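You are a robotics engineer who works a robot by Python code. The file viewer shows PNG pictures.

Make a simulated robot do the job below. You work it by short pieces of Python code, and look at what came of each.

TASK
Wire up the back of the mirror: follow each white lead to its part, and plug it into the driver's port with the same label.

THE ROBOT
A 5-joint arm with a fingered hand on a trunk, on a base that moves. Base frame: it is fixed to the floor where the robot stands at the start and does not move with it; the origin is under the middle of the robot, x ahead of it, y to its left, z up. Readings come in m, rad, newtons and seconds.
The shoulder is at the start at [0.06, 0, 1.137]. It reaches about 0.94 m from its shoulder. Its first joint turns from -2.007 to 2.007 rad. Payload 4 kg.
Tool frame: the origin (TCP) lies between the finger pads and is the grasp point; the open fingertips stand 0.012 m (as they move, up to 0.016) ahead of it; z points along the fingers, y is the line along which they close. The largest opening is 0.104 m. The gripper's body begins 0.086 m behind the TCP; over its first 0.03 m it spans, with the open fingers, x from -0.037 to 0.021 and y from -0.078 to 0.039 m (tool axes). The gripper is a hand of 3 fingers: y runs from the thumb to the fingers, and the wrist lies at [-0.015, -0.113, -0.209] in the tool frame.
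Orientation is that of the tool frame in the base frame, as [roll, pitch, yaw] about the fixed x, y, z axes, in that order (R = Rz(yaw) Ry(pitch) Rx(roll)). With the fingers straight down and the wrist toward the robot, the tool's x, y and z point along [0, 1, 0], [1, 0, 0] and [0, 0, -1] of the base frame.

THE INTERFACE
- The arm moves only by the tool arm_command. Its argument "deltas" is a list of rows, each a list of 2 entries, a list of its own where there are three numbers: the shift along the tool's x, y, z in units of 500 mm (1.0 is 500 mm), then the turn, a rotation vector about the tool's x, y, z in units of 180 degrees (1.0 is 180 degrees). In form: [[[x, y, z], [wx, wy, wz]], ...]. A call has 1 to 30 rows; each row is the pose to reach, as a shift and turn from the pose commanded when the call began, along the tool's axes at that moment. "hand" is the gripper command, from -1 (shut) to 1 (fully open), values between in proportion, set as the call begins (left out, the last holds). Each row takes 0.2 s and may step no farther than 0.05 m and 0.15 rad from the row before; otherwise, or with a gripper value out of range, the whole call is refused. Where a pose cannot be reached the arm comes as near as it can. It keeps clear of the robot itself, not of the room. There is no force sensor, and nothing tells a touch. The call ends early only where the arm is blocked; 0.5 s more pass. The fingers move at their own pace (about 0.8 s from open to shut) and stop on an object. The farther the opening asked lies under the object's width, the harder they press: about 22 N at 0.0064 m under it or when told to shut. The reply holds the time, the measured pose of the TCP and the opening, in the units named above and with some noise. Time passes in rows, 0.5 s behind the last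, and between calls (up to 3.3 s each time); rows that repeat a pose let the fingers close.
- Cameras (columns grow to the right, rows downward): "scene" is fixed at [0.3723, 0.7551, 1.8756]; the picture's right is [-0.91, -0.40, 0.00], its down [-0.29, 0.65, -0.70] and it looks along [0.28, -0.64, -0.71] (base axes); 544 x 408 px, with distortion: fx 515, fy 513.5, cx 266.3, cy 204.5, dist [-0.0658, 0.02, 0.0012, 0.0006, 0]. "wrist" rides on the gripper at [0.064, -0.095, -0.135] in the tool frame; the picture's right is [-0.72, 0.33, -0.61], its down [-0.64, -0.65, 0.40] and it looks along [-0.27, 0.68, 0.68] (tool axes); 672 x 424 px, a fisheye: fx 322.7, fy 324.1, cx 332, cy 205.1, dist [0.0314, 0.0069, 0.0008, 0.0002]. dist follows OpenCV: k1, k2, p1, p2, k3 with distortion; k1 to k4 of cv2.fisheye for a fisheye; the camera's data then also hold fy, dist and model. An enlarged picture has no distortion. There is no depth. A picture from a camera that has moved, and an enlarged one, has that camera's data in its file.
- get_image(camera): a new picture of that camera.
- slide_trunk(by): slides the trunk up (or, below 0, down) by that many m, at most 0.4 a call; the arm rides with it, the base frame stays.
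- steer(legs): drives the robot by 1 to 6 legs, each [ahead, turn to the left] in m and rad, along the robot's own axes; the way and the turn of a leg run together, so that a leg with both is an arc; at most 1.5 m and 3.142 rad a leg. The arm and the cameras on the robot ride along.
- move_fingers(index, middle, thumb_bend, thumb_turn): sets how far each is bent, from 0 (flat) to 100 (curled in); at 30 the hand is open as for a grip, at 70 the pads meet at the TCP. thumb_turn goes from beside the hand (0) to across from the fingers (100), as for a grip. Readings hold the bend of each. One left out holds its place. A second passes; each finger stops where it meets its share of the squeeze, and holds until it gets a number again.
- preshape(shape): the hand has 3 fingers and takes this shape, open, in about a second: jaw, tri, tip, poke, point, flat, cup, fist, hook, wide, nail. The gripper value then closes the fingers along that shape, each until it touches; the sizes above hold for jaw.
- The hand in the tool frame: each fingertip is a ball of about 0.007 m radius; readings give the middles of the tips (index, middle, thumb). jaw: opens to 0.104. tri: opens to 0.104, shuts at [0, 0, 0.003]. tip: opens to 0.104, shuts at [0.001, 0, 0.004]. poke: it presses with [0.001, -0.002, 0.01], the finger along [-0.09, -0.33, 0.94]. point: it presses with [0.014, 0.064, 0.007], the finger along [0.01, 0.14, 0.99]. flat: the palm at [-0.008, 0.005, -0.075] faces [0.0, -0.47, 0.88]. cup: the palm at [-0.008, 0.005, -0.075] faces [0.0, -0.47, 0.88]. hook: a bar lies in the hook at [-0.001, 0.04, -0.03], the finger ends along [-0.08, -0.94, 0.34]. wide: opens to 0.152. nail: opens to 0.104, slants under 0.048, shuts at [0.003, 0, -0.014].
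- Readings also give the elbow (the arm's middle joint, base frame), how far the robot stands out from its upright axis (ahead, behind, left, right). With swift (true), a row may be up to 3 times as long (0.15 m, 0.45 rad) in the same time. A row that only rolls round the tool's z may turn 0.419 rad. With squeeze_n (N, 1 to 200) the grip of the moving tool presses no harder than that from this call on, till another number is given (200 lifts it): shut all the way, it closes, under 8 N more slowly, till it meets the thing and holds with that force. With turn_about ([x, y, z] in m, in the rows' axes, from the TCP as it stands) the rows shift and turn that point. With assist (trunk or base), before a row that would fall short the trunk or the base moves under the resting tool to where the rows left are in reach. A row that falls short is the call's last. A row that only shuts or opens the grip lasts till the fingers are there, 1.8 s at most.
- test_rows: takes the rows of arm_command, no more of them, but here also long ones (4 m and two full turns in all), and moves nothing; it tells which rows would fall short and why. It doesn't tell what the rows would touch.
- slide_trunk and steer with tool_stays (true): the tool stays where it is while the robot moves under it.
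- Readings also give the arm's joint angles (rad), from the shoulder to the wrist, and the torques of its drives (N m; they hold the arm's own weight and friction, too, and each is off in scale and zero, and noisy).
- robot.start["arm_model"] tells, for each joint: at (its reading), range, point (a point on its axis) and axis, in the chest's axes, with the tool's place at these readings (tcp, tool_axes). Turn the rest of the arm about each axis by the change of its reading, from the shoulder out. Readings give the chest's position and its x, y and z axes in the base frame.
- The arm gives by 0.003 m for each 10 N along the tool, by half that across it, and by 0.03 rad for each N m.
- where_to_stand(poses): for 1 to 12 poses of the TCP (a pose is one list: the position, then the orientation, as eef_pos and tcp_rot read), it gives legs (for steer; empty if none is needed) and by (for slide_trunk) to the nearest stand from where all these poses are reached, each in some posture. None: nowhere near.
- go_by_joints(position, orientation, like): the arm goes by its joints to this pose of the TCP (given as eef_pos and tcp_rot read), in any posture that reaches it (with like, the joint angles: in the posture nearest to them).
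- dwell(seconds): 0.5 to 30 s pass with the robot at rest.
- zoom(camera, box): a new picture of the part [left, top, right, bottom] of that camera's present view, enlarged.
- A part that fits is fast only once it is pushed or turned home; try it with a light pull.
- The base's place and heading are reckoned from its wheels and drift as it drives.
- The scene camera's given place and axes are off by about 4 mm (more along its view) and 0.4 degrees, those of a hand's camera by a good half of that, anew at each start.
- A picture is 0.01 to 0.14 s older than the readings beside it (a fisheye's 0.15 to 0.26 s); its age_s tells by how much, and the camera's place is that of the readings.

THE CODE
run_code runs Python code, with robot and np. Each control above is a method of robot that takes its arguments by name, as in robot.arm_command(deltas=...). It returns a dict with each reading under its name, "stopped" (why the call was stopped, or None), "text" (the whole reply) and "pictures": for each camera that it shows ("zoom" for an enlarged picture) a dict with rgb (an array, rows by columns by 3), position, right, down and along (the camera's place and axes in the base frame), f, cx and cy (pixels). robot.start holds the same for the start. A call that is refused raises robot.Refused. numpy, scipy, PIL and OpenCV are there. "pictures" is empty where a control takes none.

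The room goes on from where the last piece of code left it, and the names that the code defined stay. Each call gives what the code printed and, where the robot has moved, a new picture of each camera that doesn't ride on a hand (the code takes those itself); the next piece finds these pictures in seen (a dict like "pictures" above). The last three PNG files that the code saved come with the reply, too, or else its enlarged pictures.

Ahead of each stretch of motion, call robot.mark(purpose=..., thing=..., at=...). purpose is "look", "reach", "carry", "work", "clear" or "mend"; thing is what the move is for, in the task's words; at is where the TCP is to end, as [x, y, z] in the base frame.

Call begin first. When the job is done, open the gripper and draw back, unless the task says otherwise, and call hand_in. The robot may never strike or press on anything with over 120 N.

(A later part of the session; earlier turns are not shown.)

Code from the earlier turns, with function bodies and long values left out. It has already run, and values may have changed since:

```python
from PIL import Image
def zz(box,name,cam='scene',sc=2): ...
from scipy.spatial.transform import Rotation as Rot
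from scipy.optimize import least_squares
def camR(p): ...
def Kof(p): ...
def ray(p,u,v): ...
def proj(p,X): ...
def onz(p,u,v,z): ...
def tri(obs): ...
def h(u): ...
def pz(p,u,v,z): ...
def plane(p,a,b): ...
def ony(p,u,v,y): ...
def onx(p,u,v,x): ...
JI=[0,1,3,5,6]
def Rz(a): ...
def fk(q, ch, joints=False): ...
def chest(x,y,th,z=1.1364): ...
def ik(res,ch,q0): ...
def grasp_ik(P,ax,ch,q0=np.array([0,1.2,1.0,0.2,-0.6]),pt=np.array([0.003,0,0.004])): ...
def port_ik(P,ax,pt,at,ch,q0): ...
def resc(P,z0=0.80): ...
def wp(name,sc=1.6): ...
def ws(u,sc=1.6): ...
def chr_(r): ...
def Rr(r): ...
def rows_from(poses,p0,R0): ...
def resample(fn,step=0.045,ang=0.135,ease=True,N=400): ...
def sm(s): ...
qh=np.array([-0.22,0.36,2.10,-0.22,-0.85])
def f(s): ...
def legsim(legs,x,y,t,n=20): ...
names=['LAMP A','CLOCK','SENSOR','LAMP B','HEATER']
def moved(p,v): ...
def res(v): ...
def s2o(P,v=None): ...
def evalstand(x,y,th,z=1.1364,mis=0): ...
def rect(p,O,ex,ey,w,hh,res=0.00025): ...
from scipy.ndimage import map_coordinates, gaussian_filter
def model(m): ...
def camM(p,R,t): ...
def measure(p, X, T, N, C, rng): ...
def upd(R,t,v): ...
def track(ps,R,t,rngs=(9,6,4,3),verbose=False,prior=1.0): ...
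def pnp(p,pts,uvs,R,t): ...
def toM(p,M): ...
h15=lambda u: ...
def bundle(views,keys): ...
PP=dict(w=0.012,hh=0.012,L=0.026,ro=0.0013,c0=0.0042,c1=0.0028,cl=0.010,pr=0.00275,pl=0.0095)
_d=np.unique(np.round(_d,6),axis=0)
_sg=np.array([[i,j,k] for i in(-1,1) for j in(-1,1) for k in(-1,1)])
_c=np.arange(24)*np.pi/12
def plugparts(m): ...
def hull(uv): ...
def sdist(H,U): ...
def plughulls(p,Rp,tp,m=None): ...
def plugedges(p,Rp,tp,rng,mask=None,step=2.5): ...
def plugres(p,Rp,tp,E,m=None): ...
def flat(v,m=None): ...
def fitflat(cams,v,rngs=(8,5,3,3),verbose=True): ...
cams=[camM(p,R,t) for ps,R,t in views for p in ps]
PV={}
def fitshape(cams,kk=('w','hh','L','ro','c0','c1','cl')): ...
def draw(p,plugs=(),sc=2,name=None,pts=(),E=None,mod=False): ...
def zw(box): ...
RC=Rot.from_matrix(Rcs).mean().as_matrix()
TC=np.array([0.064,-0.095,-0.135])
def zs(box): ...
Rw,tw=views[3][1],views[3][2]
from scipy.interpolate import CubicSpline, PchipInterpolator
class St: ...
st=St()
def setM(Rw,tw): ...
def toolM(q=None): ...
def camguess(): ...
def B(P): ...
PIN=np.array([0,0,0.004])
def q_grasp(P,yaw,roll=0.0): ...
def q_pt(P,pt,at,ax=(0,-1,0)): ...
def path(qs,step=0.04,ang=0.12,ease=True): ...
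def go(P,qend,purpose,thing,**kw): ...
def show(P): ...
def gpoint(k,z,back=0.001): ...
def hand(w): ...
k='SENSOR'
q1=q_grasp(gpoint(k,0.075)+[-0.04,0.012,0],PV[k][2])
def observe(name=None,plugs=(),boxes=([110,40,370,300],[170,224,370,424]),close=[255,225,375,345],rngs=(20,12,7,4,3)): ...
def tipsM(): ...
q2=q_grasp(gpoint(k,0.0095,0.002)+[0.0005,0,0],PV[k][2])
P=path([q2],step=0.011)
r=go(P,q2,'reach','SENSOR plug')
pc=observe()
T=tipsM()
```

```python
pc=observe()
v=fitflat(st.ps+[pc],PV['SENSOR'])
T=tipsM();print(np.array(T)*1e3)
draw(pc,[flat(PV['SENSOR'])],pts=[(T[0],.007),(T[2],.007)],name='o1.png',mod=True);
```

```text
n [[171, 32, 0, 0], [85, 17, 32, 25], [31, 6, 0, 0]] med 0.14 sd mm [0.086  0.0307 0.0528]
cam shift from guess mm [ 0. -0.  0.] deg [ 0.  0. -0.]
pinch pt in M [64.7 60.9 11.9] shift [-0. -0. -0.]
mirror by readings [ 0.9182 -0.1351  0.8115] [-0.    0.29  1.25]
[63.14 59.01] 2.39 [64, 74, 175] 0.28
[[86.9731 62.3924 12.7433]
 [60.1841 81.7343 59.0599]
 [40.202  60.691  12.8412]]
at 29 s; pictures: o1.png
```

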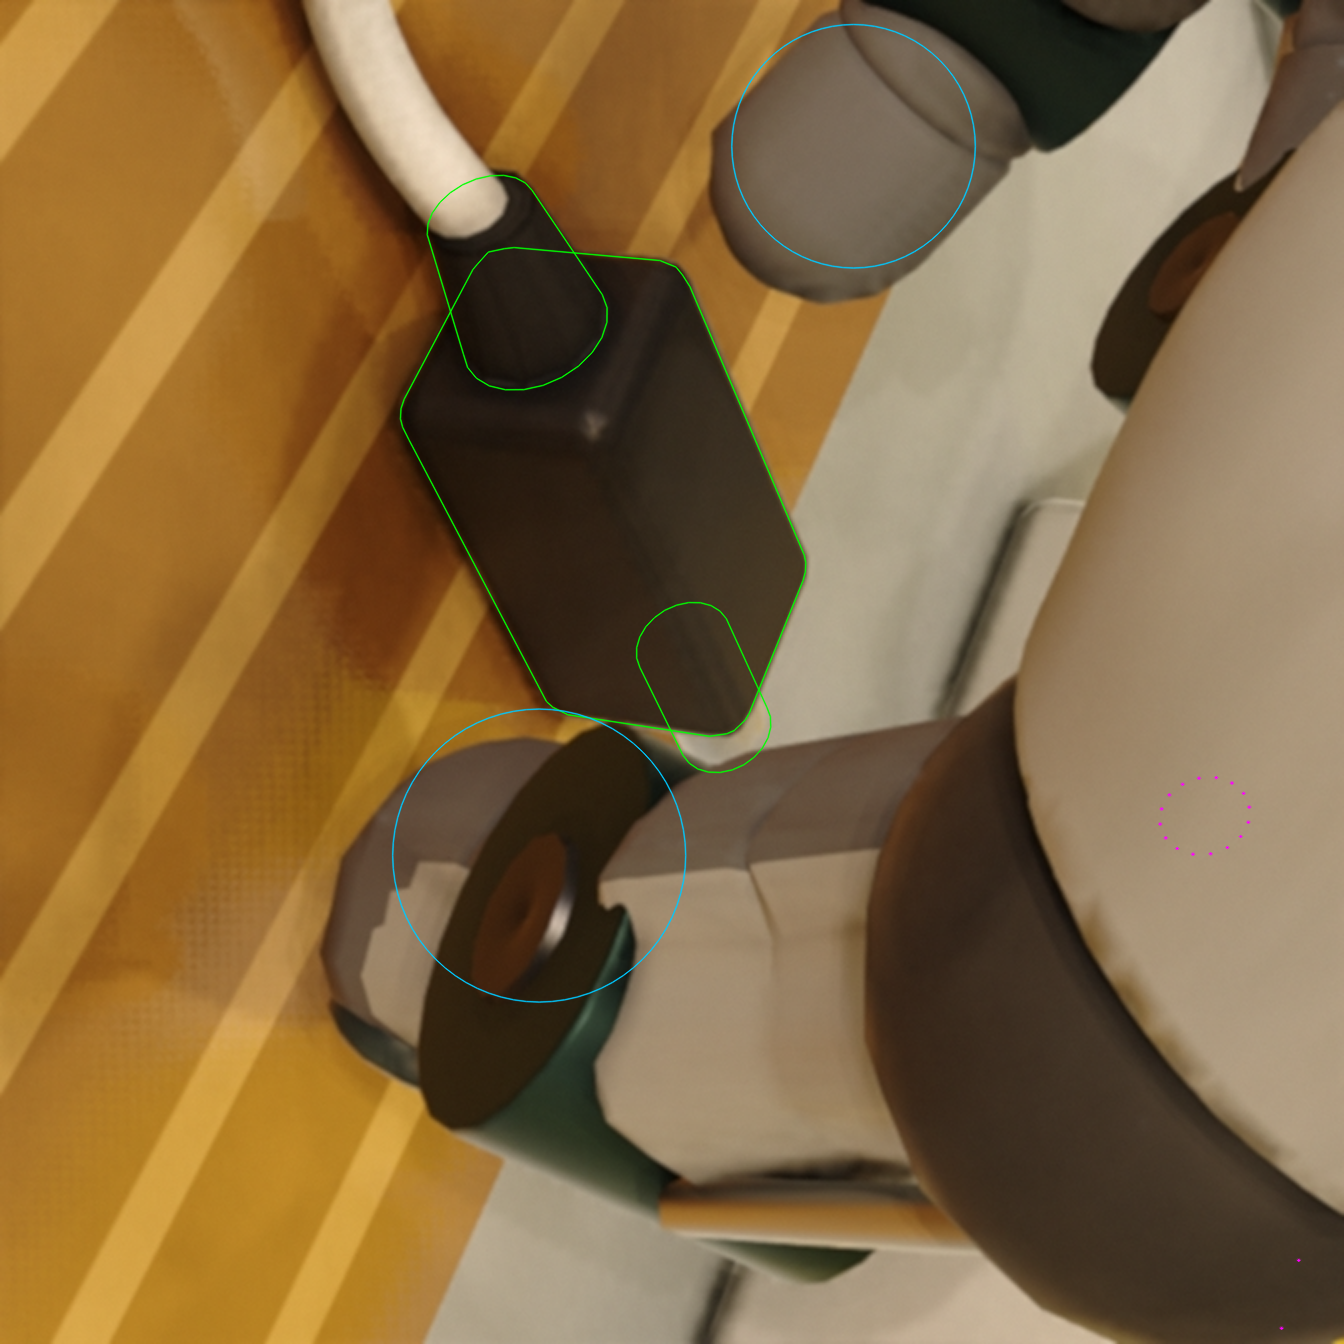

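```python
q2=q_grasp(gpoint(k,0.0094,0.002)+[0.001,0,0],PV[k][2])
P=path([q2],step=0.011);show(P)
r=go(P,q2,'reach','SENSOR plug')
pc=observe(rngs=(12,7,4,3))
T=tipsM();print(np.array(T)*1e3)
draw(pc,[flat(PV['SENSOR'])],pts=[(T[0],.007),(T[2],.007)],name='o1.png',mod=True);
```

```text
[[63.9 63.3 12.7]]
rows 1 stopped None [] dpos mm [-0.5 -0.1 -1.2] dq [ 0.     0.002 -0.002 -0.002 -0.001] w 0.031 [58.0, 93.0, 58.0, 100.0] [[0.0002, 0.0223, 0.0031], [-0.0091, -0.0034, -0.0468], [0.0, -0.0245, 0.0027]] tq [ -0.54 -23.76  -6.55  -0.62   0.02] chest z 1.062
n [[160, 32, 0, 0], [78, 17, 32, 24], [30, 7, 0, 0]] med 0.13 sd mm [0.0874 0.0306 0.0537]
cam shift from guess mm [ 0.6  0.1 -0.4] deg [ 0.02 -0.31 -0.17]
pinch pt in M [64.6 60.9  9.5] shift [ 0.6 -0.1  0.1]
mirror by readings [ 0.9169 -0.1355  0.8105] [-0.13  0.88  1.61]
[[86.8912 62.4756 10.2092]
 [60.141  81.8493 56.535 ]
 [40.1248 60.6576 10.3989]]
at 29 s; pictures: scene, o1.png
```

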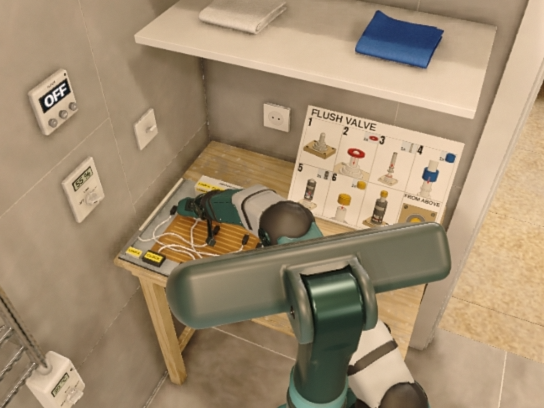

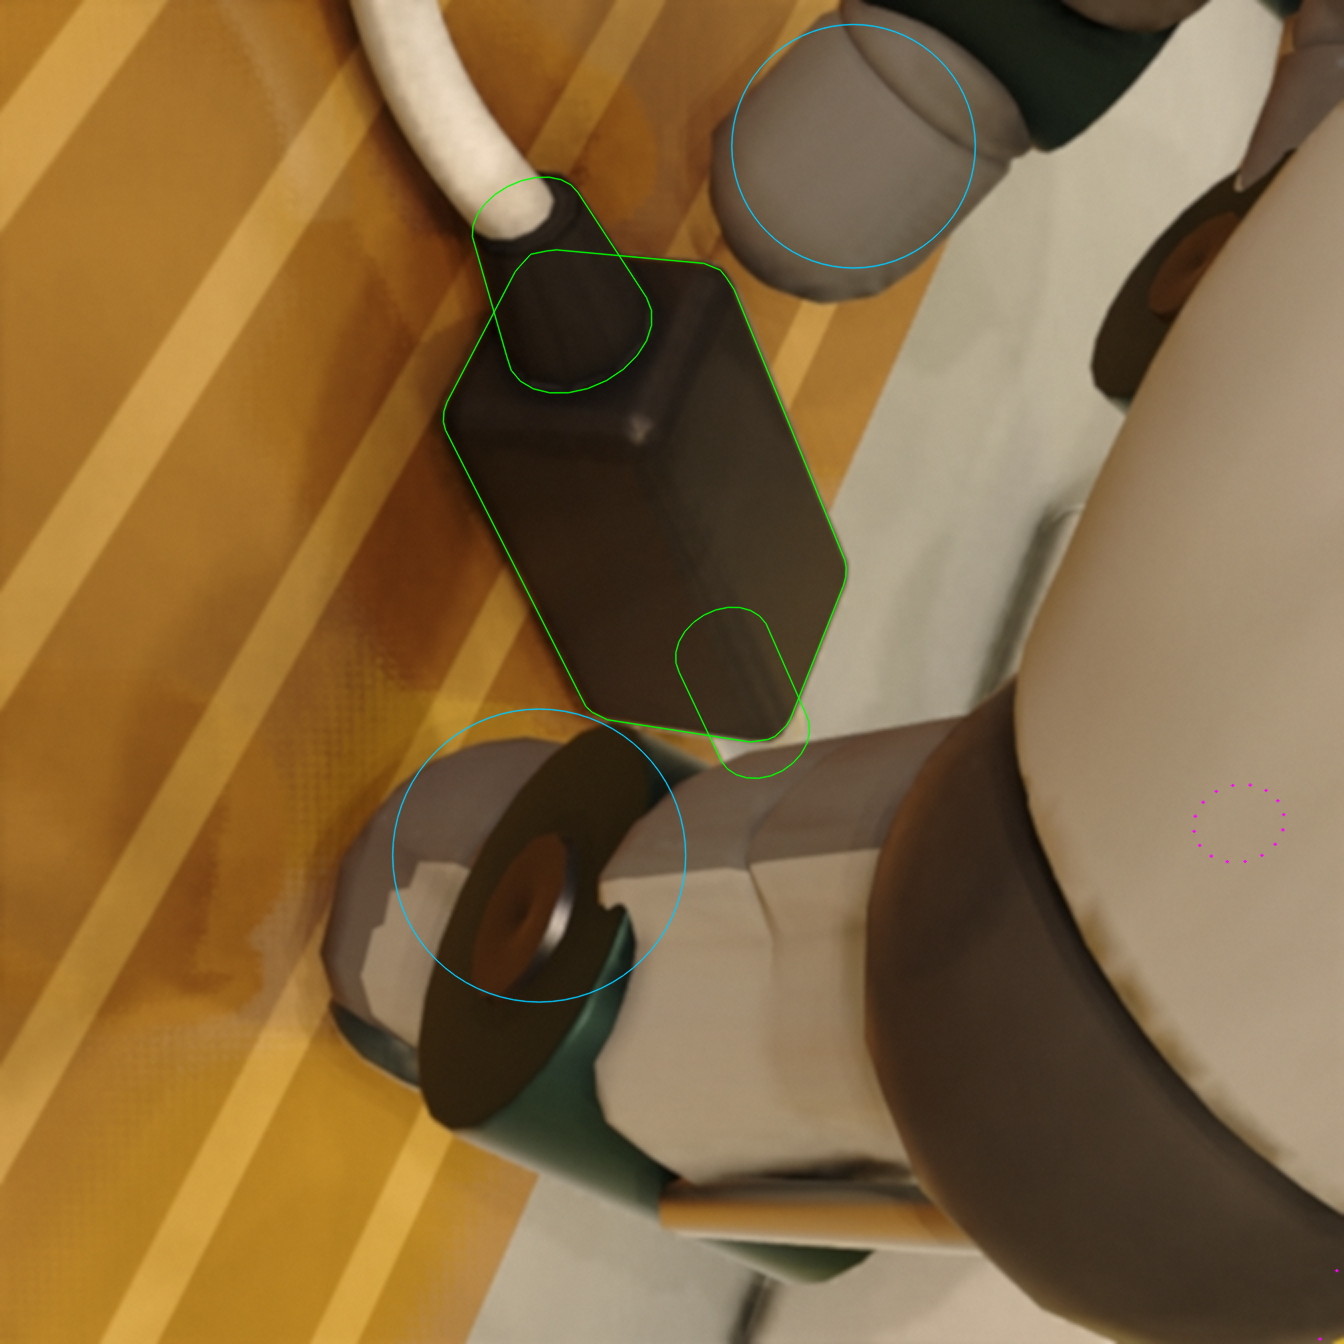

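```python
def hold(n=1): return [fk(st.qc,st.ch)]*n
r=go(hold(1),st.qc,'reach','SENSOR plug',hand=-1.0)
pc=observe(rngs=(12,7,4,3))
T=tipsM();print(np.array(T)*1e3)
draw(pc,[flat(PV['SENSOR'])],pts=[(T[0],.007),(T[2],.007)],name='o1.png',mod=True);
```

```text
rows 1 stopped None [] dpos mm [-0.5 -0.1 -0.9] dq [ 0.     0.002 -0.002 -0.002  0.001] w 0.0091 [66.0, 96.0, 68.0, 100.0] [[0.0015, 0.012, 0.0039], [-0.0092, -0.0028, -0.052], [-0.0002, -0.0087, 0.0017]] tq [ -0.35 -24.01  -6.38  -0.68   0.08] chest z 1.062
n [[164, 32, 0, 0], [89, 19, 32, 22], [30, 8, 0, 0]] med 0.13 sd mm [0.0876 0.0302 0.0511]
cam shift from guess mm [-0.9 -0.7 -1.5] deg [-0.23  0.52  0.42]
pinch pt in M [64.  60.7  7.5] shift [-0.7 -0.2 -1.9]
mirror by readings [ 0.9173 -0.1347  0.8119] [0.11 0.33 1.16]
[[75.8879 62.5302  6.7073]
 [60.2188 84.6572 58.8917]
 [55.2293 61.3934  9.5622]]
at 31 s; pictures: scene, o1.png
```

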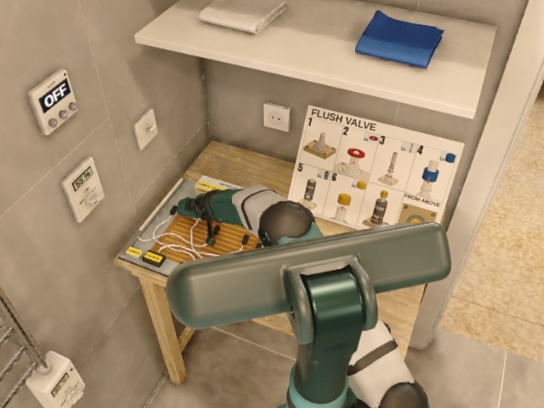

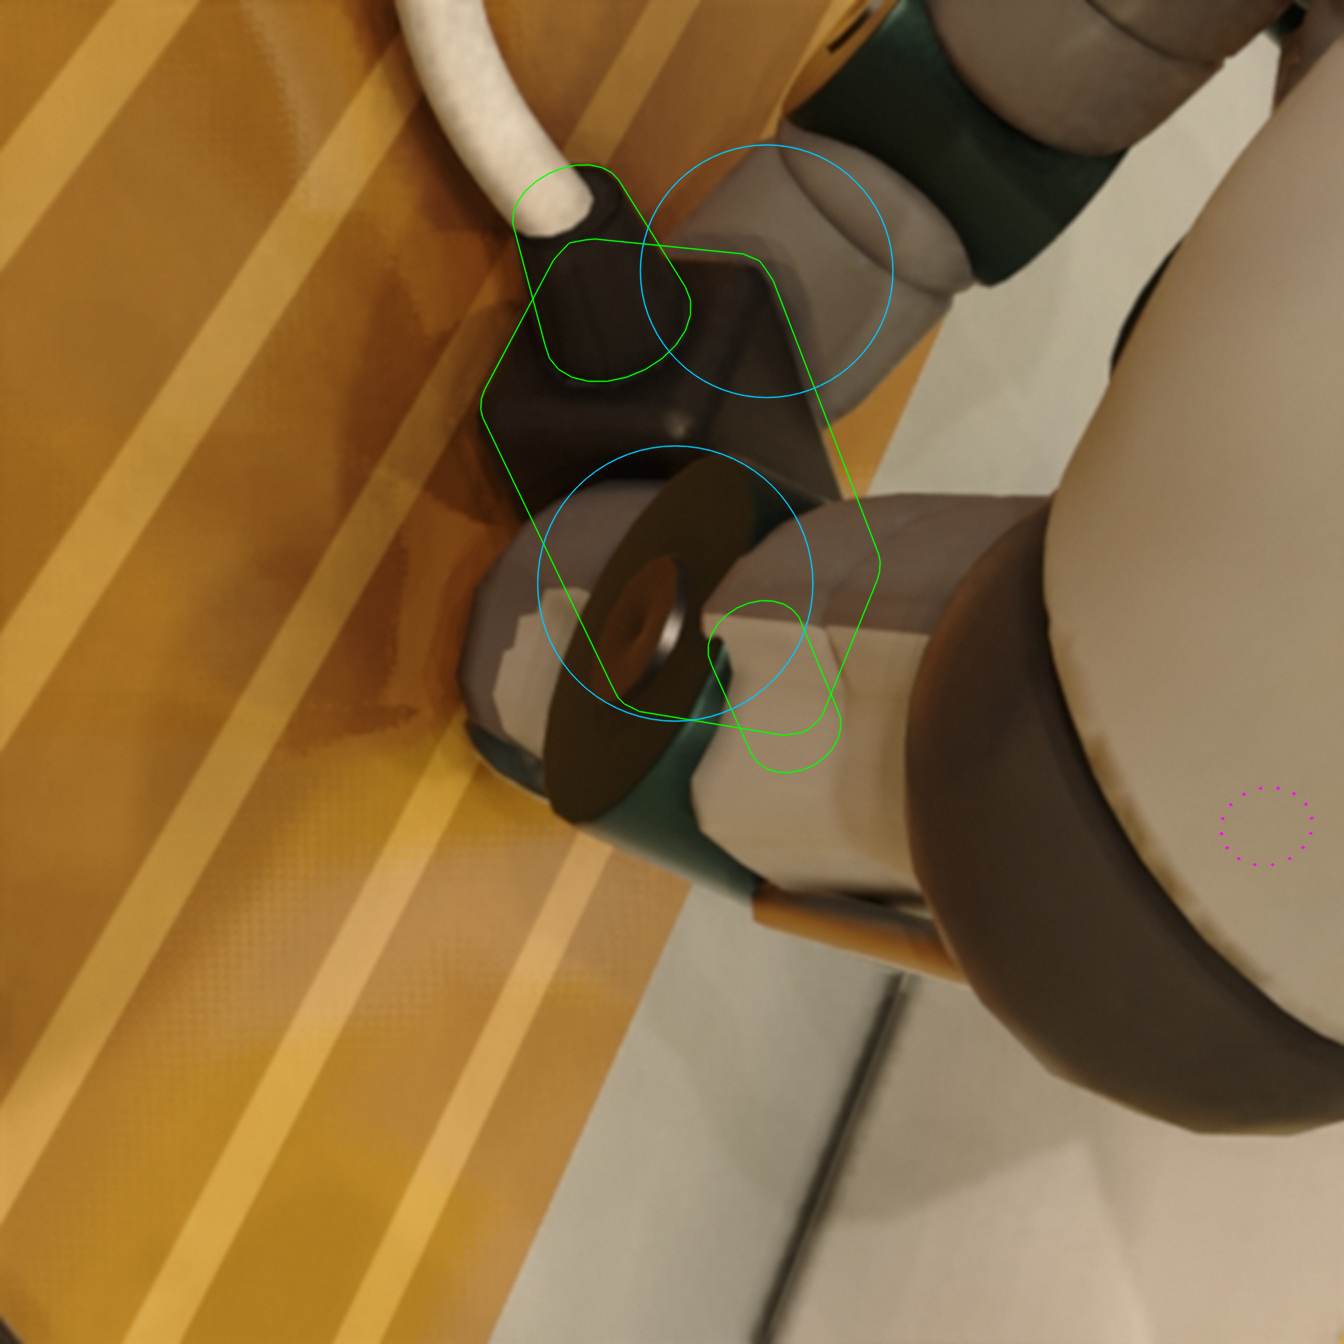

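```python
def plugedges2(p,Rp,tp,rng,step=3.0,keep=None,gmin=1.6):
    Hs=plughulls(p,Rp,tp)[:2];U=[];Nn=[]
    if '_g2' not in p: p['_g2']=gaussian_filter(p['rgb'][...,:2].astype(np.float32).mean(2),1.0)
    for k_,H in enumerate(Hs):
        Hc=np.r_[H,H[:1]];cl=np.r_[0,np.cumsum(np.linalg.norm(np.diff(Hc,axis=0),axis=1))];s=np.arange(0,cl[-1],step)
        at=lambda s:np.c_[np.interp(s%cl[-1],cl,Hc[:,0]),np.interp(s%cl[-1],cl,Hc[:,1])]
        u=at(s);t=at(s+1.5)-at(s-1.5);t/=np.linalg.norm(t,axis=1)[:,None];n=np.c_[-t[:,1],t[:,0]];n*=np.sign(((u-H.mean(0))*n).sum(1))[:,None]
        k2=sdist(Hs[1-k_],u)>3;U.append(u[k2]);Nn.append(n[k2])
    u=np.concatenate(U);n=np.concatenate(Nn)
    ss=np.arange(-rng-5,rng+5.01,0.5);pts=u[:,None]+ss[None,:,None]*n[:,None]
    prof=map_coordinates(p['_g2'],[pts[...,1],pts[...,0]],order=1,mode='nearest');out=[]
    for i in range(len(u)):
        if keep is not None and not keep(p,u[i]): continue
        f=prof[i];g=np.convolve(np.gradient(f),[.25,.5,.25],'same');j=10+np.argmax(g[10:-10])
        if g[j]<gmin or g[j]<g[j-1] or g[j]<g[j+1] or f[j-8]>72 or f[j+8]-f[j-8]<12 or f[j+8]>215: continue
        d=0.5*(g[j-1]-g[j+1])/(g[j-1]-2*g[j]+g[j+1]-1e-9);out.append(u[i]+(ss[j]+0.5*d)*n[i])
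    return np.array(out).reshape(-1,2)
def inhand_cam(p): return camM(p,RC,TC)
def keepfn(Rp,tp,vmax):
    # keep outline above the thumb (in wrist-normalised coordinates) and away from the lead's exit
    def keep(p,u):
        y=(u[1]-p['cy'])/p['f']
        if y>vmax: return False
        c=proj(p,tp+Rp@[0,PP['L']/2+PP['cl'],0])[0]; rr=np.linalg.norm(proj(p,tp+Rp@[0,PP['L']/2+PP['cl'],0]+0.0034*p['right'])[0]-c)
        return np.linalg.norm(u-c)>rr
    return keep
def fithand(ps,Rp,tp,vmax,rngs=(10,6,4,3),sd=(0.0015,0.0006,0.0015),sr=0.05,prior=None):
    R0,t0=prior or (Rp,tp)
    for rg in rngs:
        Es=[plugedges2(p,Rp,tp,rg,keep=keepfn(Rp,tp,vmax)) for p in ps]
        def f(v):
            R1,t1=upd(Rp,tp,v)
            return np.concatenate([0.5*plugres(p,R1,t1,E) for p,E in zip(ps,Es)]+[(t1-t0)/np.array(sd),Rot.from_matrix(R0.T@R1).as_rotvec()/sr])
        s=least_squares(f,np.zeros(6),loss='soft_l1',f_scale=0.5,x_scale=[.03,.03,.03,.001,.001,.001]);Rp,tp=upd(Rp,tp,s.x)
    print('edges',[len(E) for E in Es],'med px',round(2*float(np.median(np.abs(s.fun))),2),'moved mm',((tp-t0)*1e3).round(2),'deg (pitch,roll,yaw)',np.degrees(Rot.from_matrix(R0.T@Rp).as_rotvec()).round(2))
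    return Rp,tp,Es
p_,R_=toolM();Rf,tf=flat(PV['SENSOR']);Rp,tp=R_.T@Rf,R_.T@(tf-p_);print(tp,Rp[:,1])
CL=[278,235,348,305]
c=inhand_cam(zw(CL));VMAX=(h(490)-pc['cy'])/pc['f'];print(VMAX)
Rp1,tp1,Es=fithand([c],Rp,tp,VMAX)
c2=dict(c);c2['rgb']=(255*(c['rgb']/255.)**0.6).astype(np.uint8)
draw(c2,[(Rp1,tp1)],E=Es[0],name='o1.png');
```

```text
[-0.0006 -0.001   0.0058] [ 0.8241  0.0044 -0.5664]
0.20899518652226234
edges [132] med px 0.45 moved mm [-0.26 -1.    0.25] deg (pitch,roll,yaw) [-2.62 -3.13 -5.62]
at 31 s; pictures: o1.png
```

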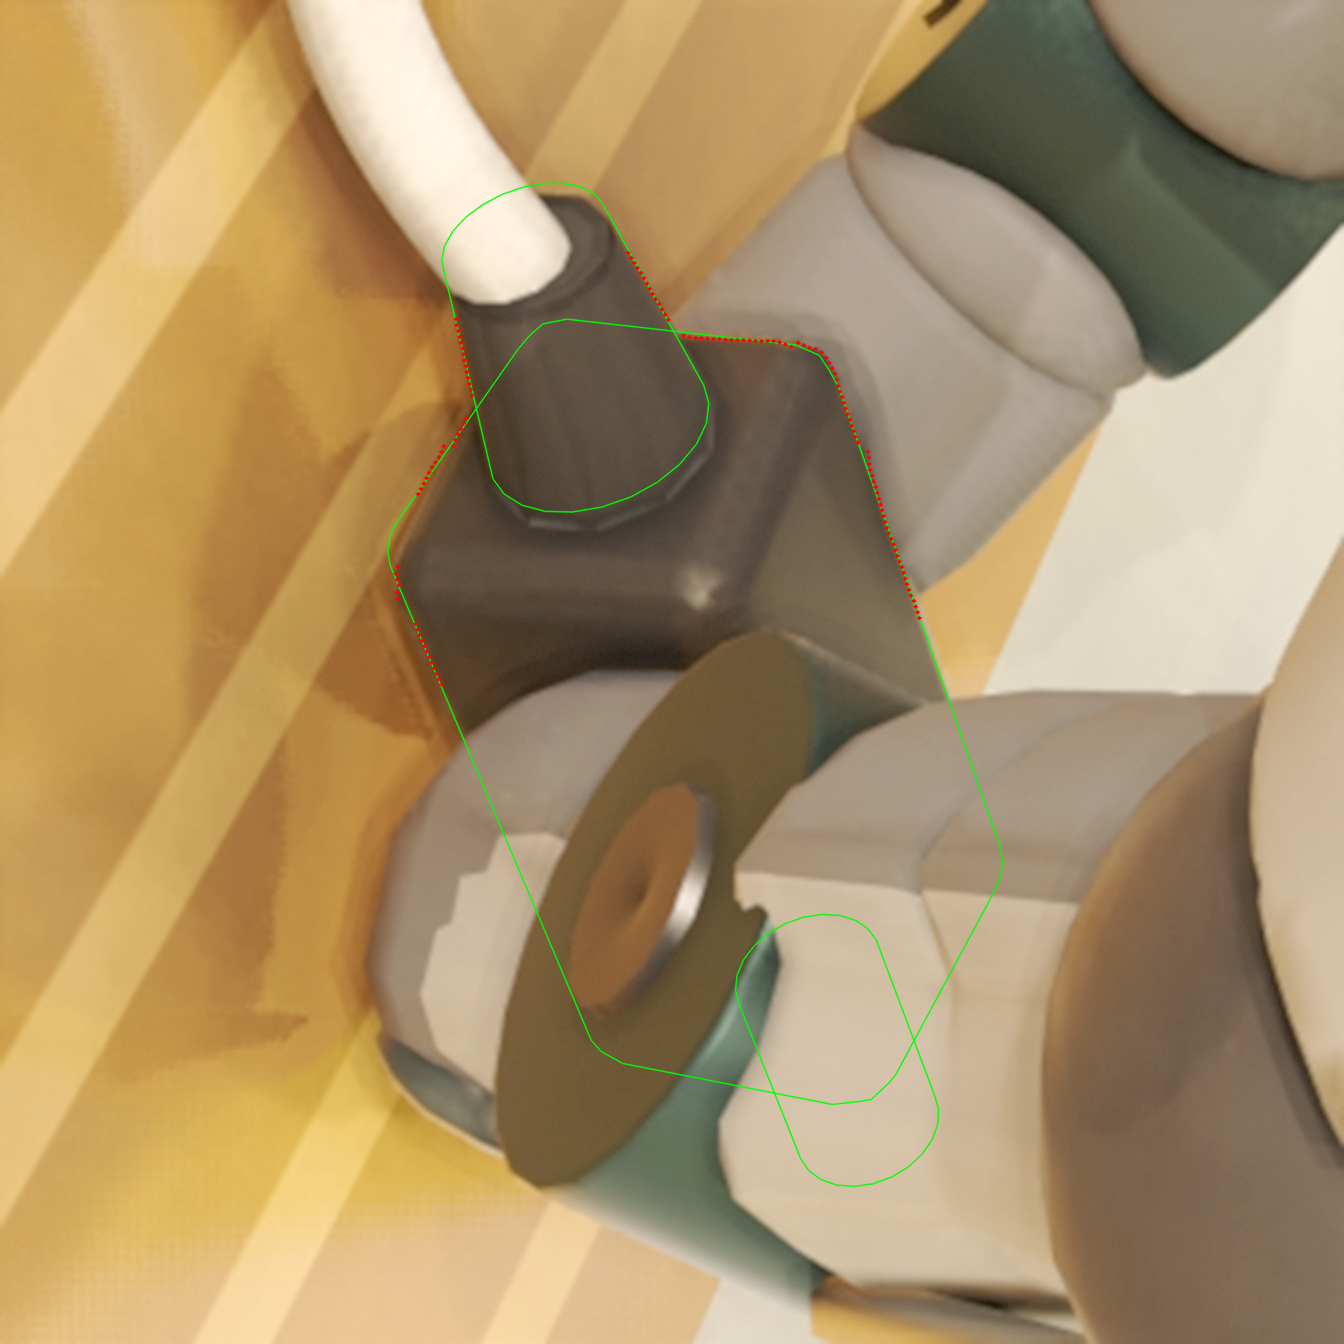

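```python
PP.setdefault('zc',0.0063);PP.setdefault('ce',0.0004)
def plugparts(m):
    hs=np.array([m['w'],m['L'],m['hh']])/2-m['ro']
    body=(_sg[:,None]*(hs+m['ro']*_d)[None]).reshape(-1,3)
    ring=lambda r,y:np.c_[r*np.cos(_c),np.full(24,y),r*np.sin(_c)]
    cone=np.r_[ring(m['c0'],m['L']/2),ring(m['c1'],m['L']/2+m['cl']-m['ce']),ring(m['c1']-m['ce'],m['L']/2+m['cl'])]
    pin=np.r_[ring(m['pr'],-m['L']/2),ring(m['pr'],-m['L']/2-m['pl']+0.001),ring(m['pr']-0.001,-m['L']/2-m['pl'])]
    return body,cone,pin
def flat(v,m=None): return Rz(v[2]),np.array([v[0],v[1],(m or PP)['zc']])
def keepflat(v):
    Rp,tp=flat(v)
    def keep(p,u):
        o,d=ray(p,*u)
        # drop the lower edges (in shadow / sunk in the pad) and the lead's exit
        lo=hull(proj(p,(plugparts(PP)[0][plugparts(PP)[0][:,2]<0])@Rp.T+tp))
        if abs(sdist(lo,u[None])[0])<1.0 and sdist(plughulls(p,Rp,tp)[1],u[None])[0]>2: return False
        c=proj(p,tp+Rp@[0,PP['L']/2+PP['cl']+0.001,0])[0]; rr=np.linalg.norm(proj(p,tp+Rp@[0,PP['L']/2+PP['cl']+0.001,0]+0.0024*p['right'])[0]-c)
        return np.linalg.norm(u-c)>rr and 5<u[0]<p['rgb'].shape[1]-5 and 5<u[1]<p['rgb'].shape[0]-5
    return keep
close=[camM(L[2][-1],L[3],L[4]) for L in st.log[:4]];mid=[camM(L[2][1],L[3],L[4]) for L in st.log[:4]]
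sets={'SENSOR':close+[cams[3],cams[7]],'LAMP A':mid+[cams[7],cams[1]],'CLOCK':[cams[4],cams[6]]}
kk=('w','hh','L','ro','c0','c1','cl','zc')
for it in range(2):
    Es={k_:[plugedges2(p,*flat(PV[k_]),4,keep=keepflat(PV[k_]),gmin=3) for p in cs] for k_,cs in sets.items()}
    def f(w):
        m=dict(PP)
        for a,d in zip(kk,w): m[a]+=d
        return np.concatenate([plugres(p,*flat(PV[k_]+w[len(kk)+3*j:][:3],m),E,m) for j,k_ in enumerate(sets) for p,E in zip(sets[k_],Es[k_]) if len(E)]+[[(m['w']-m['hh'])/0.00003,(m['zc']-0.0062)/0.0001]])
    s=least_squares(f,np.zeros(len(kk)+3*len(sets)),loss='cauchy',f_scale=.4,x_scale=1e-3,max_nfev=15)
    for a,d in zip(kk,s.x): PP[a]+=d
    for j,k_ in enumerate(sets): PV[k_]=PV[k_]+s.x[len(kk)+3*j:][:3]
    print({a:round(float(v)*1e3,2) for a,v in PP.items()},np.median(np.abs(s.fun)),PV)
def gam(c,g=0.6):
    c2=dict(c);c2['rgb']=(255*(c['rgb']/255.)**g).astype(np.uint8);return c2
im=draw(gam(close[0]),[flat(PV['SENSOR'])],E=Es['SENSOR'][0],sc=3)[130:1130,150:900]
im2=draw(gam(close[3]),[flat(PV['SENSOR'])],E=Es['SENSOR'][3],sc=3)[200:1200,600:1350]
Image.fromarray(np.hstack([im,im2])).save('o1.png')
```

```text
{'w': 12.47, 'hh': 12.47, 'L': 26.53, 'ro': 1.57, 'c0': 3.99, 'c1': 2.78, 'cl': 9.37, 'pr': 2.75, 'pl': 9.5, 'zc': 6.49, 'ce': 0.4} 0.23087218899691775 {'HEATER': array([0.1442, 0.0722, 0.0881]), 'SENSOR': array([0.063 , 0.0591, 0.044 ]), 'LAMP A': array([-0.0034,  0.0926,  0.0469]), 'CLOCK': array([-0.0913,  0.0903,  0.104 ]), 'LAMP B': array([-0.1358,  0.1027,  0.1166])}
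{'w': 12.46, 'hh': 12.46, 'L': 26.52, 'ro': 1.54, 'c0': 3.98, 'c1': 2.78, 'cl': 9.4, 'pr': 2.75, 'pl': 9.5, 'zc': 6.49, 'ce': 0.4} 0.2291697851637371 {'HEATER': array([0.1442, 0.0722, 0.0881]), 'SENSOR': array([0.063 , 0.0591, 0.0439]), 'LAMP A': array([-0.0034,  0.0926,  0.0472]), 'CLOCK': array([-0.0913,  0.0903,  0.1037]), 'LAMP B': array([-0.1358,  0.1027,  0.1166])}
at 31 s; pictures: o1.png
```

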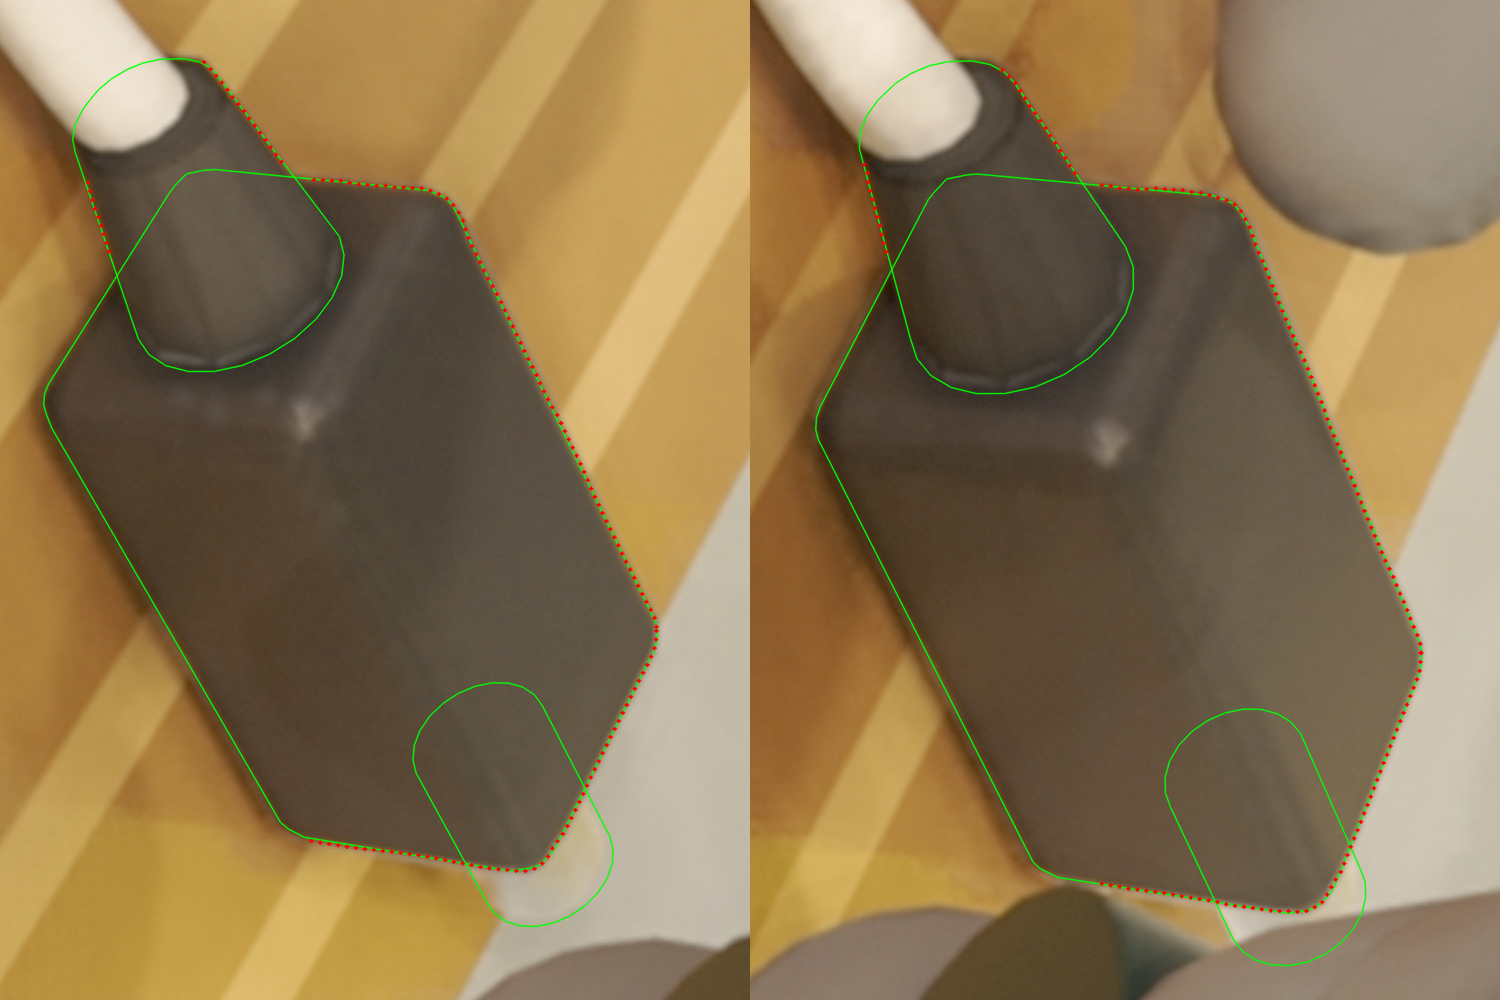

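```python
PORT={n:np.array([0.044*(2-i),0,0.02205]) for i,n in enumerate(names)}
def settip():
    st.tip=st.tp+st.Rp@np.array([0,-PP['L']/2-PP['pl'],0]);st.ax=-st.Rp[:,1]
p_,R_=toolM();Rf,tf=flat(PV['SENSOR']);st.Rp,st.tp=R_.T@Rf,R_.T@(tf-p_);settip()
def tipM():
    p,R=toolM();return p+R@st.tip,R@st.ax
t0,a0=tipM();print(t0,a0)
goal=PORT[k]+[0,0.009,0]
qa=q_pt(t0+[-0.003,-0.002,0.012],st.tip,st.ax,a0);qb=q_pt((t0+goal)/2*[1,1,0]+[0,0,0.026],st.tip,st.ax);qe=q_pt(goal,st.tip,st.ax)
P=path([qa,qb,qe],step=0.016);show(P)
r=go(P+P[-1:]*2,qe,'carry','SENSOR plug to the SENSOR port')
pc=observe(rngs=(12,7,4,3))
c=inhand_cam(zw(CL))
Rp1,tp1,Es=fithand([c],st.Rp,st.tp,VMAX)
draw(gam(c),[(Rp1,tp1)],E=Es[0],name='o1.png');W=wp('w.png')
```

```text
[0.064  0.0364 0.0065] [ 0.0439 -0.999   0.    ]
[[61.3 61.8 19.9]
 [52.4 56.3 29.7]
 [37.4 51.1 30.3]
 [22.9 44.6 30.2]
 [ 8.4 38.6 28.2]
 [ 1.3 35.5 26.3]]
rows 8 stopped None [] dpos mm [ 0.1 -0.4 -1.8] dq [ 0.001  0.    -0.     0.002  0.001] w 0.0092 [66.0, 100.0, 68.0, 100.0] [[0.0015, 0.012, 0.0039], [-0.0093, -0.0015, -0.0588], [-0.0002, -0.0087, 0.0017]] tq [ -0.27 -22.37  -6.52  -0.62   0.02] chest z 1.062
n [[258, 52, 16, 0], [73, 24, 41, 40], [16, 11, 16, 7]] med 0.1 sd mm [0.058  0.0332 0.0656]
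cam shift from guess mm [-0.1  0.5  0.7] deg [-0.03 -0.1   0.  ]
pinch pt in M [ 1.1 33.7 24. ] shift [0.  0.5 1. ]
mirror by readings [ 0.9166 -0.1342  0.8124] [0.28 0.46 0.93]
edges [150] med px 0.3 moved mm [ 1.16 -2.28 -1.7 ] deg (pitch,roll,yaw) [1.2  4.19 0.2 ]
at 33 s; pictures: scene, o1.png, w.png
```

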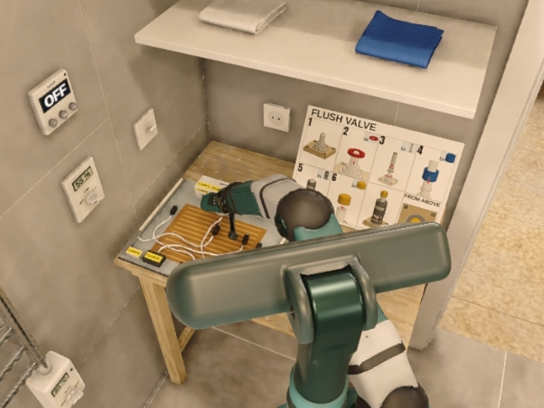

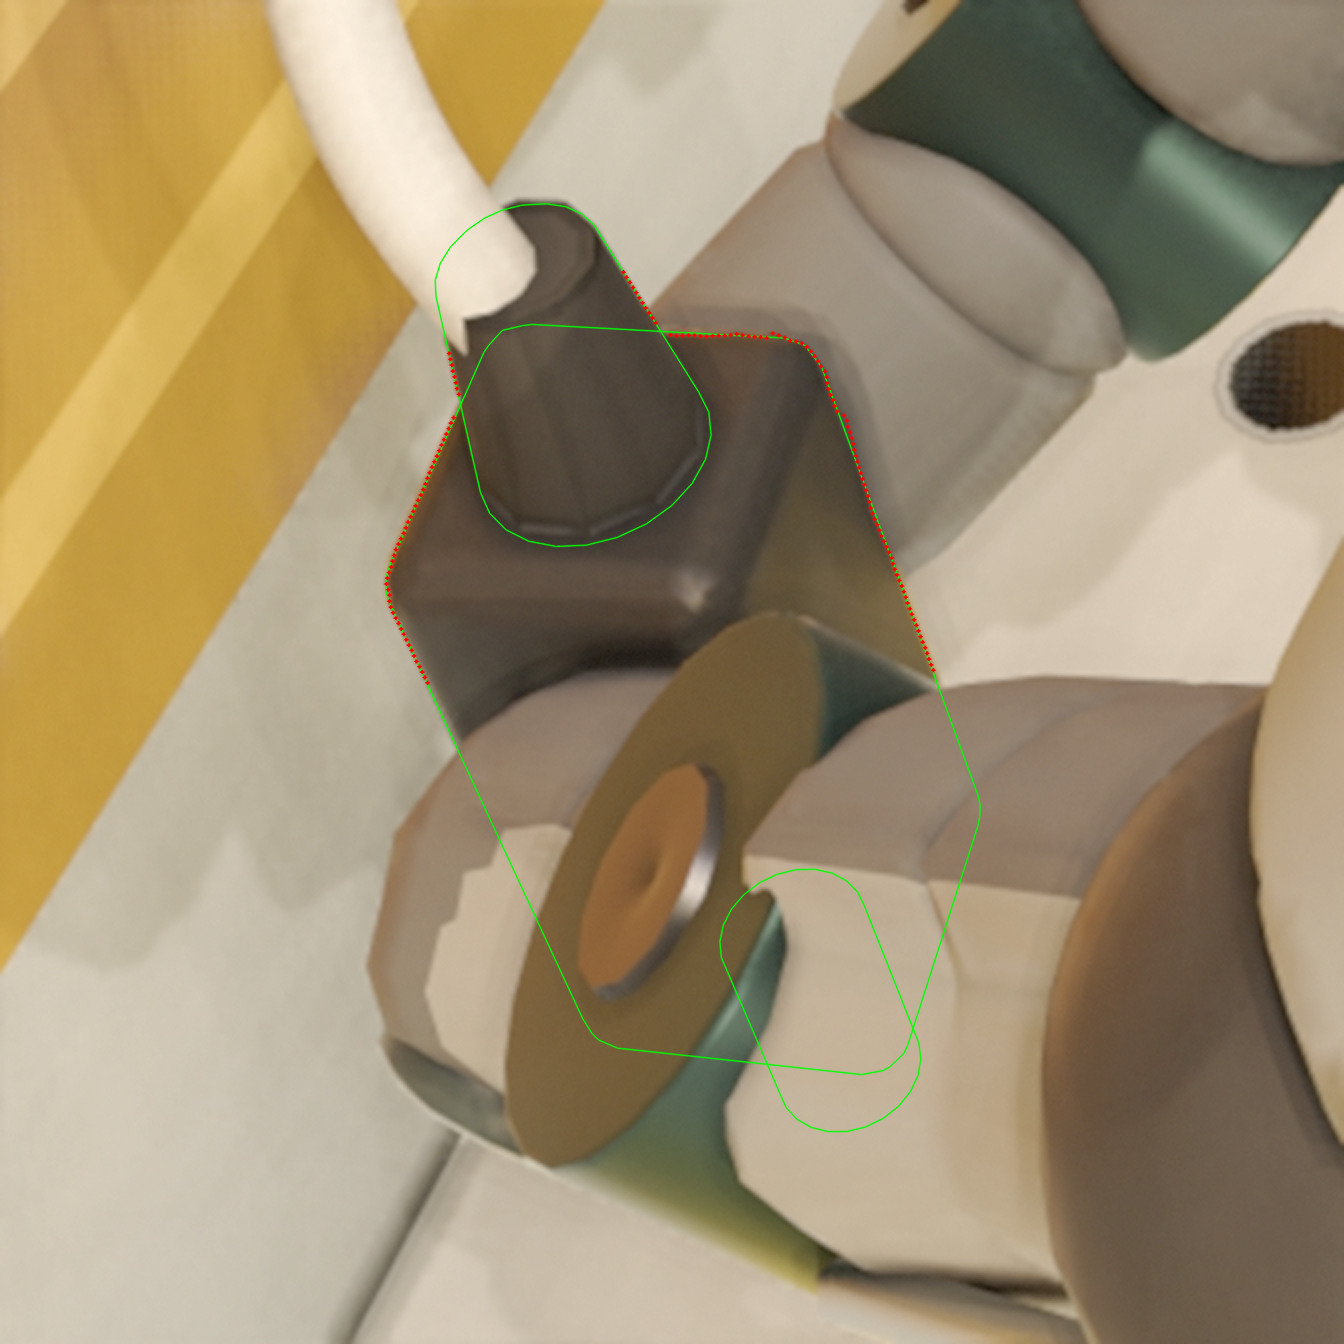

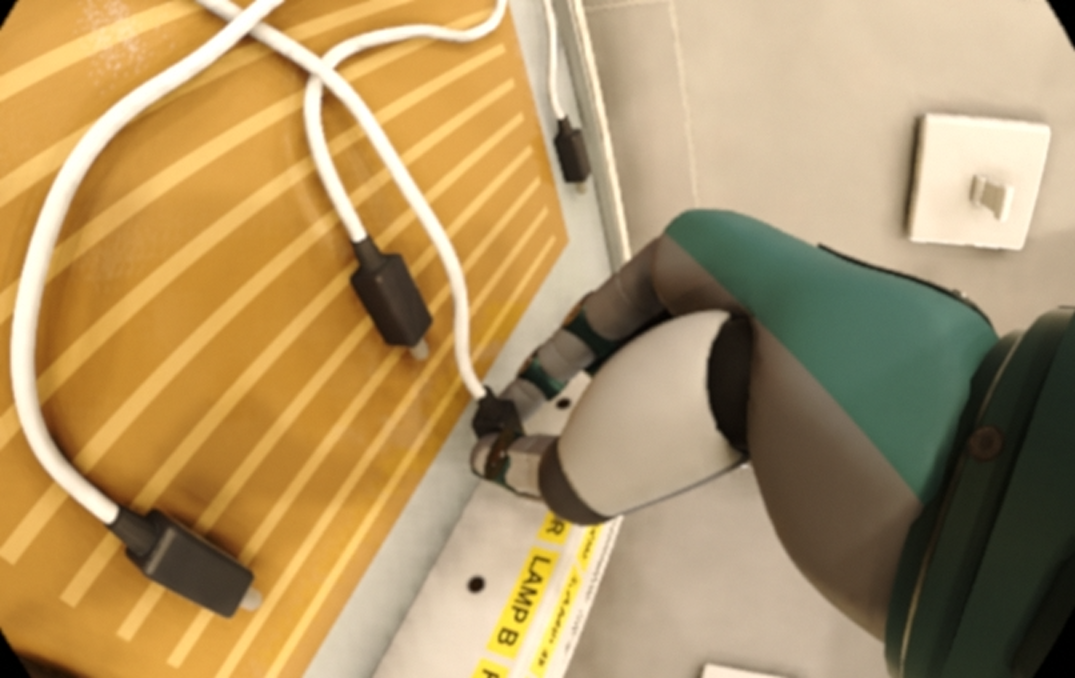

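```python
cH=c; closed=camM(st.log[4][2][-1],st.log[4][3],st.log[4][4])
kf=keepflat(PV['SENSOR']);kv=keepfn(*flat(PV['SENSOR']),VMAX)
Ec=plugedges2(closed,*flat(PV['SENSOR']),9,keep=lambda p,u:kf(p,u) and kv(p,u))
VMAX2=(h(735)-cH['cy'])/cH['f']
EH=plugedges2(cH,Rp1,tp1,3,keep=keepfn(Rp1,tp1,VMAX2))
Es={k_:[plugedges2(p,*flat(PV[k_]),4,keep=keepflat(PV[k_]),gmin=3) for p in cs] for k_,cs in sets.items()}
Rw4,tw4=st.log[4][3],st.log[4][4];Rt4=Rw4@RC.T;tt4=tw4-Rt4@TC
kk=('w','L','ro','c0','c1','cl','zc');n=len(kk)
def f(w):
    m=dict(PP)
    for a,d in zip(kk,w): m[a]+=d
    m['hh']=m['w'];b=w[n]*1000
    out=[plugres(p,*flat(PV[k_]+w[n+1+3*j:][:3],m),E,m)+b for j,k_ in enumerate(sets) for p,E in zip(sets[k_],Es[k_]) if len(E)]
    Rf,tf=flat(PV['SENSOR']+w[n+10:n+13],m);out.append(0.5*(plugres(closed,Rf,tf,Ec,m)+b))
    R1,t1=upd(Rp1,tp1,w[n+13:]);out.append(plugres(cH,R1,t1,EH,m)+b)
    f.x=(m,b,R1,t1,Rt4.T@Rf,Rt4.T@(tf-tt4));f.out=out
    out.append((t1-Rt4.T@(tf-tt4))/0.0003)
    return np.concatenate(out)
s=least_squares(f,np.zeros(n+19),loss='soft_l1',f_scale=.4,x_scale=1e-3,max_nfev=30);f(s.x)
m,b,R1,t1,R4,t4=f.x
print({a:round(float(v)*1e3,2) for a,v in m.items()},b,[round(float(np.median(np.abs(o))),2) for o in f.out if len(o)])
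print('closed flat shift',s.x[n+10:n+13],'in hand',t1*1e3,t4*1e3,np.degrees(Rot.from_matrix(R4.T@R1).as_rotvec()),np.degrees(Rot.from_matrix(st.Rp.T@R1).as_rotvec()))
print('tip',(t1+R1@[0,-0.0228,0])*1e3,'prior',st.tip*1e3,'earlier fit',(tp1+Rp1@[0,-0.0228,0])*1e3)
```

```text
{'w': 12.57, 'hh': 12.57, 'L': 26.56, 'ro': 1.65, 'c0': 3.99, 'c1': 2.79, 'cl': 9.37, 'pr': 2.75, 'pl': 9.5, 'zc': 6.46, 'ce': 0.4} 0.10516254512379546 [0.22, 0.25, 0.24, 0.24, 0.18, 0.11, 0.31, 0.37, 0.36, 0.4, 0.24, 0.44, 0.17, 0.19, 0.14, 0.36, 2.71]
closed flat shift [-0.0011  0.0001 -0.0455] in hand [ 0.2667 -2.8425  4.606 ] [-0.5457 -2.0944  5.6686] [1.0104 4.2397 2.7355] [1.1064 4.2152 0.1306]
tip [-18.2691  -2.8861  17.8825] prior [-19.4073  -1.0812  18.5927] earlier fit [-18.0076  -3.3002  17.309 ]
at 33 s; pictures: none, as the robot has not moved
```

```python
PP.update(m);PP['pl']=0.0092;st.Rp,st.tp=R1,t1;settip()
def report(k):
    t,a=tipM();d=t-PORT[k];print('tip - port mm',(d*1e3).round(2),'axis deg x,z',np.degrees(a[[0,2]]).round(2));return d
report(k)
qe=q_pt(PORT[k]+[0,0.003,0],st.tip,st.ax)
P=path([qe],step=0.016);show(P)
r=go(P+P[-1:]*2,qe,'carry','SENSOR plug to the SENSOR port')
def inhand(name='o1.png',sd=(0.0006,0.0004,0.0006),sr=0.04,rngs=(8,5,3,3),adopt=True):
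    c=inhand_cam(zw(CL));Rp,tp,Es=fithand([c],st.Rp,st.tp,VMAX2n,rngs=rngs,sd=sd,sr=sr)
    old=st.tip.copy()
    if adopt: st.Rp,st.tp=Rp,tp;settip();print('tip moved in hand',((st.tip-old)*1e3).round(2))
    draw(gam(c),[(Rp,tp)],E=Es[0],name=name,sc=1.5);st.c=c
VMAX2n=VMAX2
pc=observe(rngs=(12,7,4,3));inhand();report(k);
```

```text
tip - port mm [-1.76 11.13  1.02] axis deg x,z [ 0.03 -1.08]
[[ 3.  28.  25.8]]
rows 3 stopped None [] dpos mm [ 0.6  1.3 -0.6] dq [ 0.    -0.001  0.004 -0.005  0.003] w 0.0092 [66.0, 100.0, 68.0, 100.0] [[0.0015, 0.012, 0.0039], [-0.0093, -0.0015, -0.0588], [-0.0002, -0.0087, 0.0017]] tq [ -0.43 -23.25  -6.16  -0.83   0.07] chest z 1.062
n [[255, 52, 8, 0], [64, 23, 32, 40], [10, 9, 7, 9]] med 0.11 sd mm [0.0567 0.0334 0.0665]
cam shift from guess mm [-0.5 -0.4  0.1] deg [ 0.14  0.02 -0.11]
pinch pt in M [ 2.1 25.3 22.3] shift [-0.8 -0.3 -0.2]
mirror by readings [ 0.9181 -0.1335  0.8132] [-0.    0.15  1.16]
edges [147] med px 0.46 moved mm [-0.11  0.11  0.19] deg (pitch,roll,yaw) [-0.05  0.19 -0.14]
tip moved in hand [-0.12  0.06  0.17]
tip - port mm [-0.79  2.47 -0.37] axis deg x,z [-0.25 -0.07]
at 34 s; pictures: scene, o1.png
```

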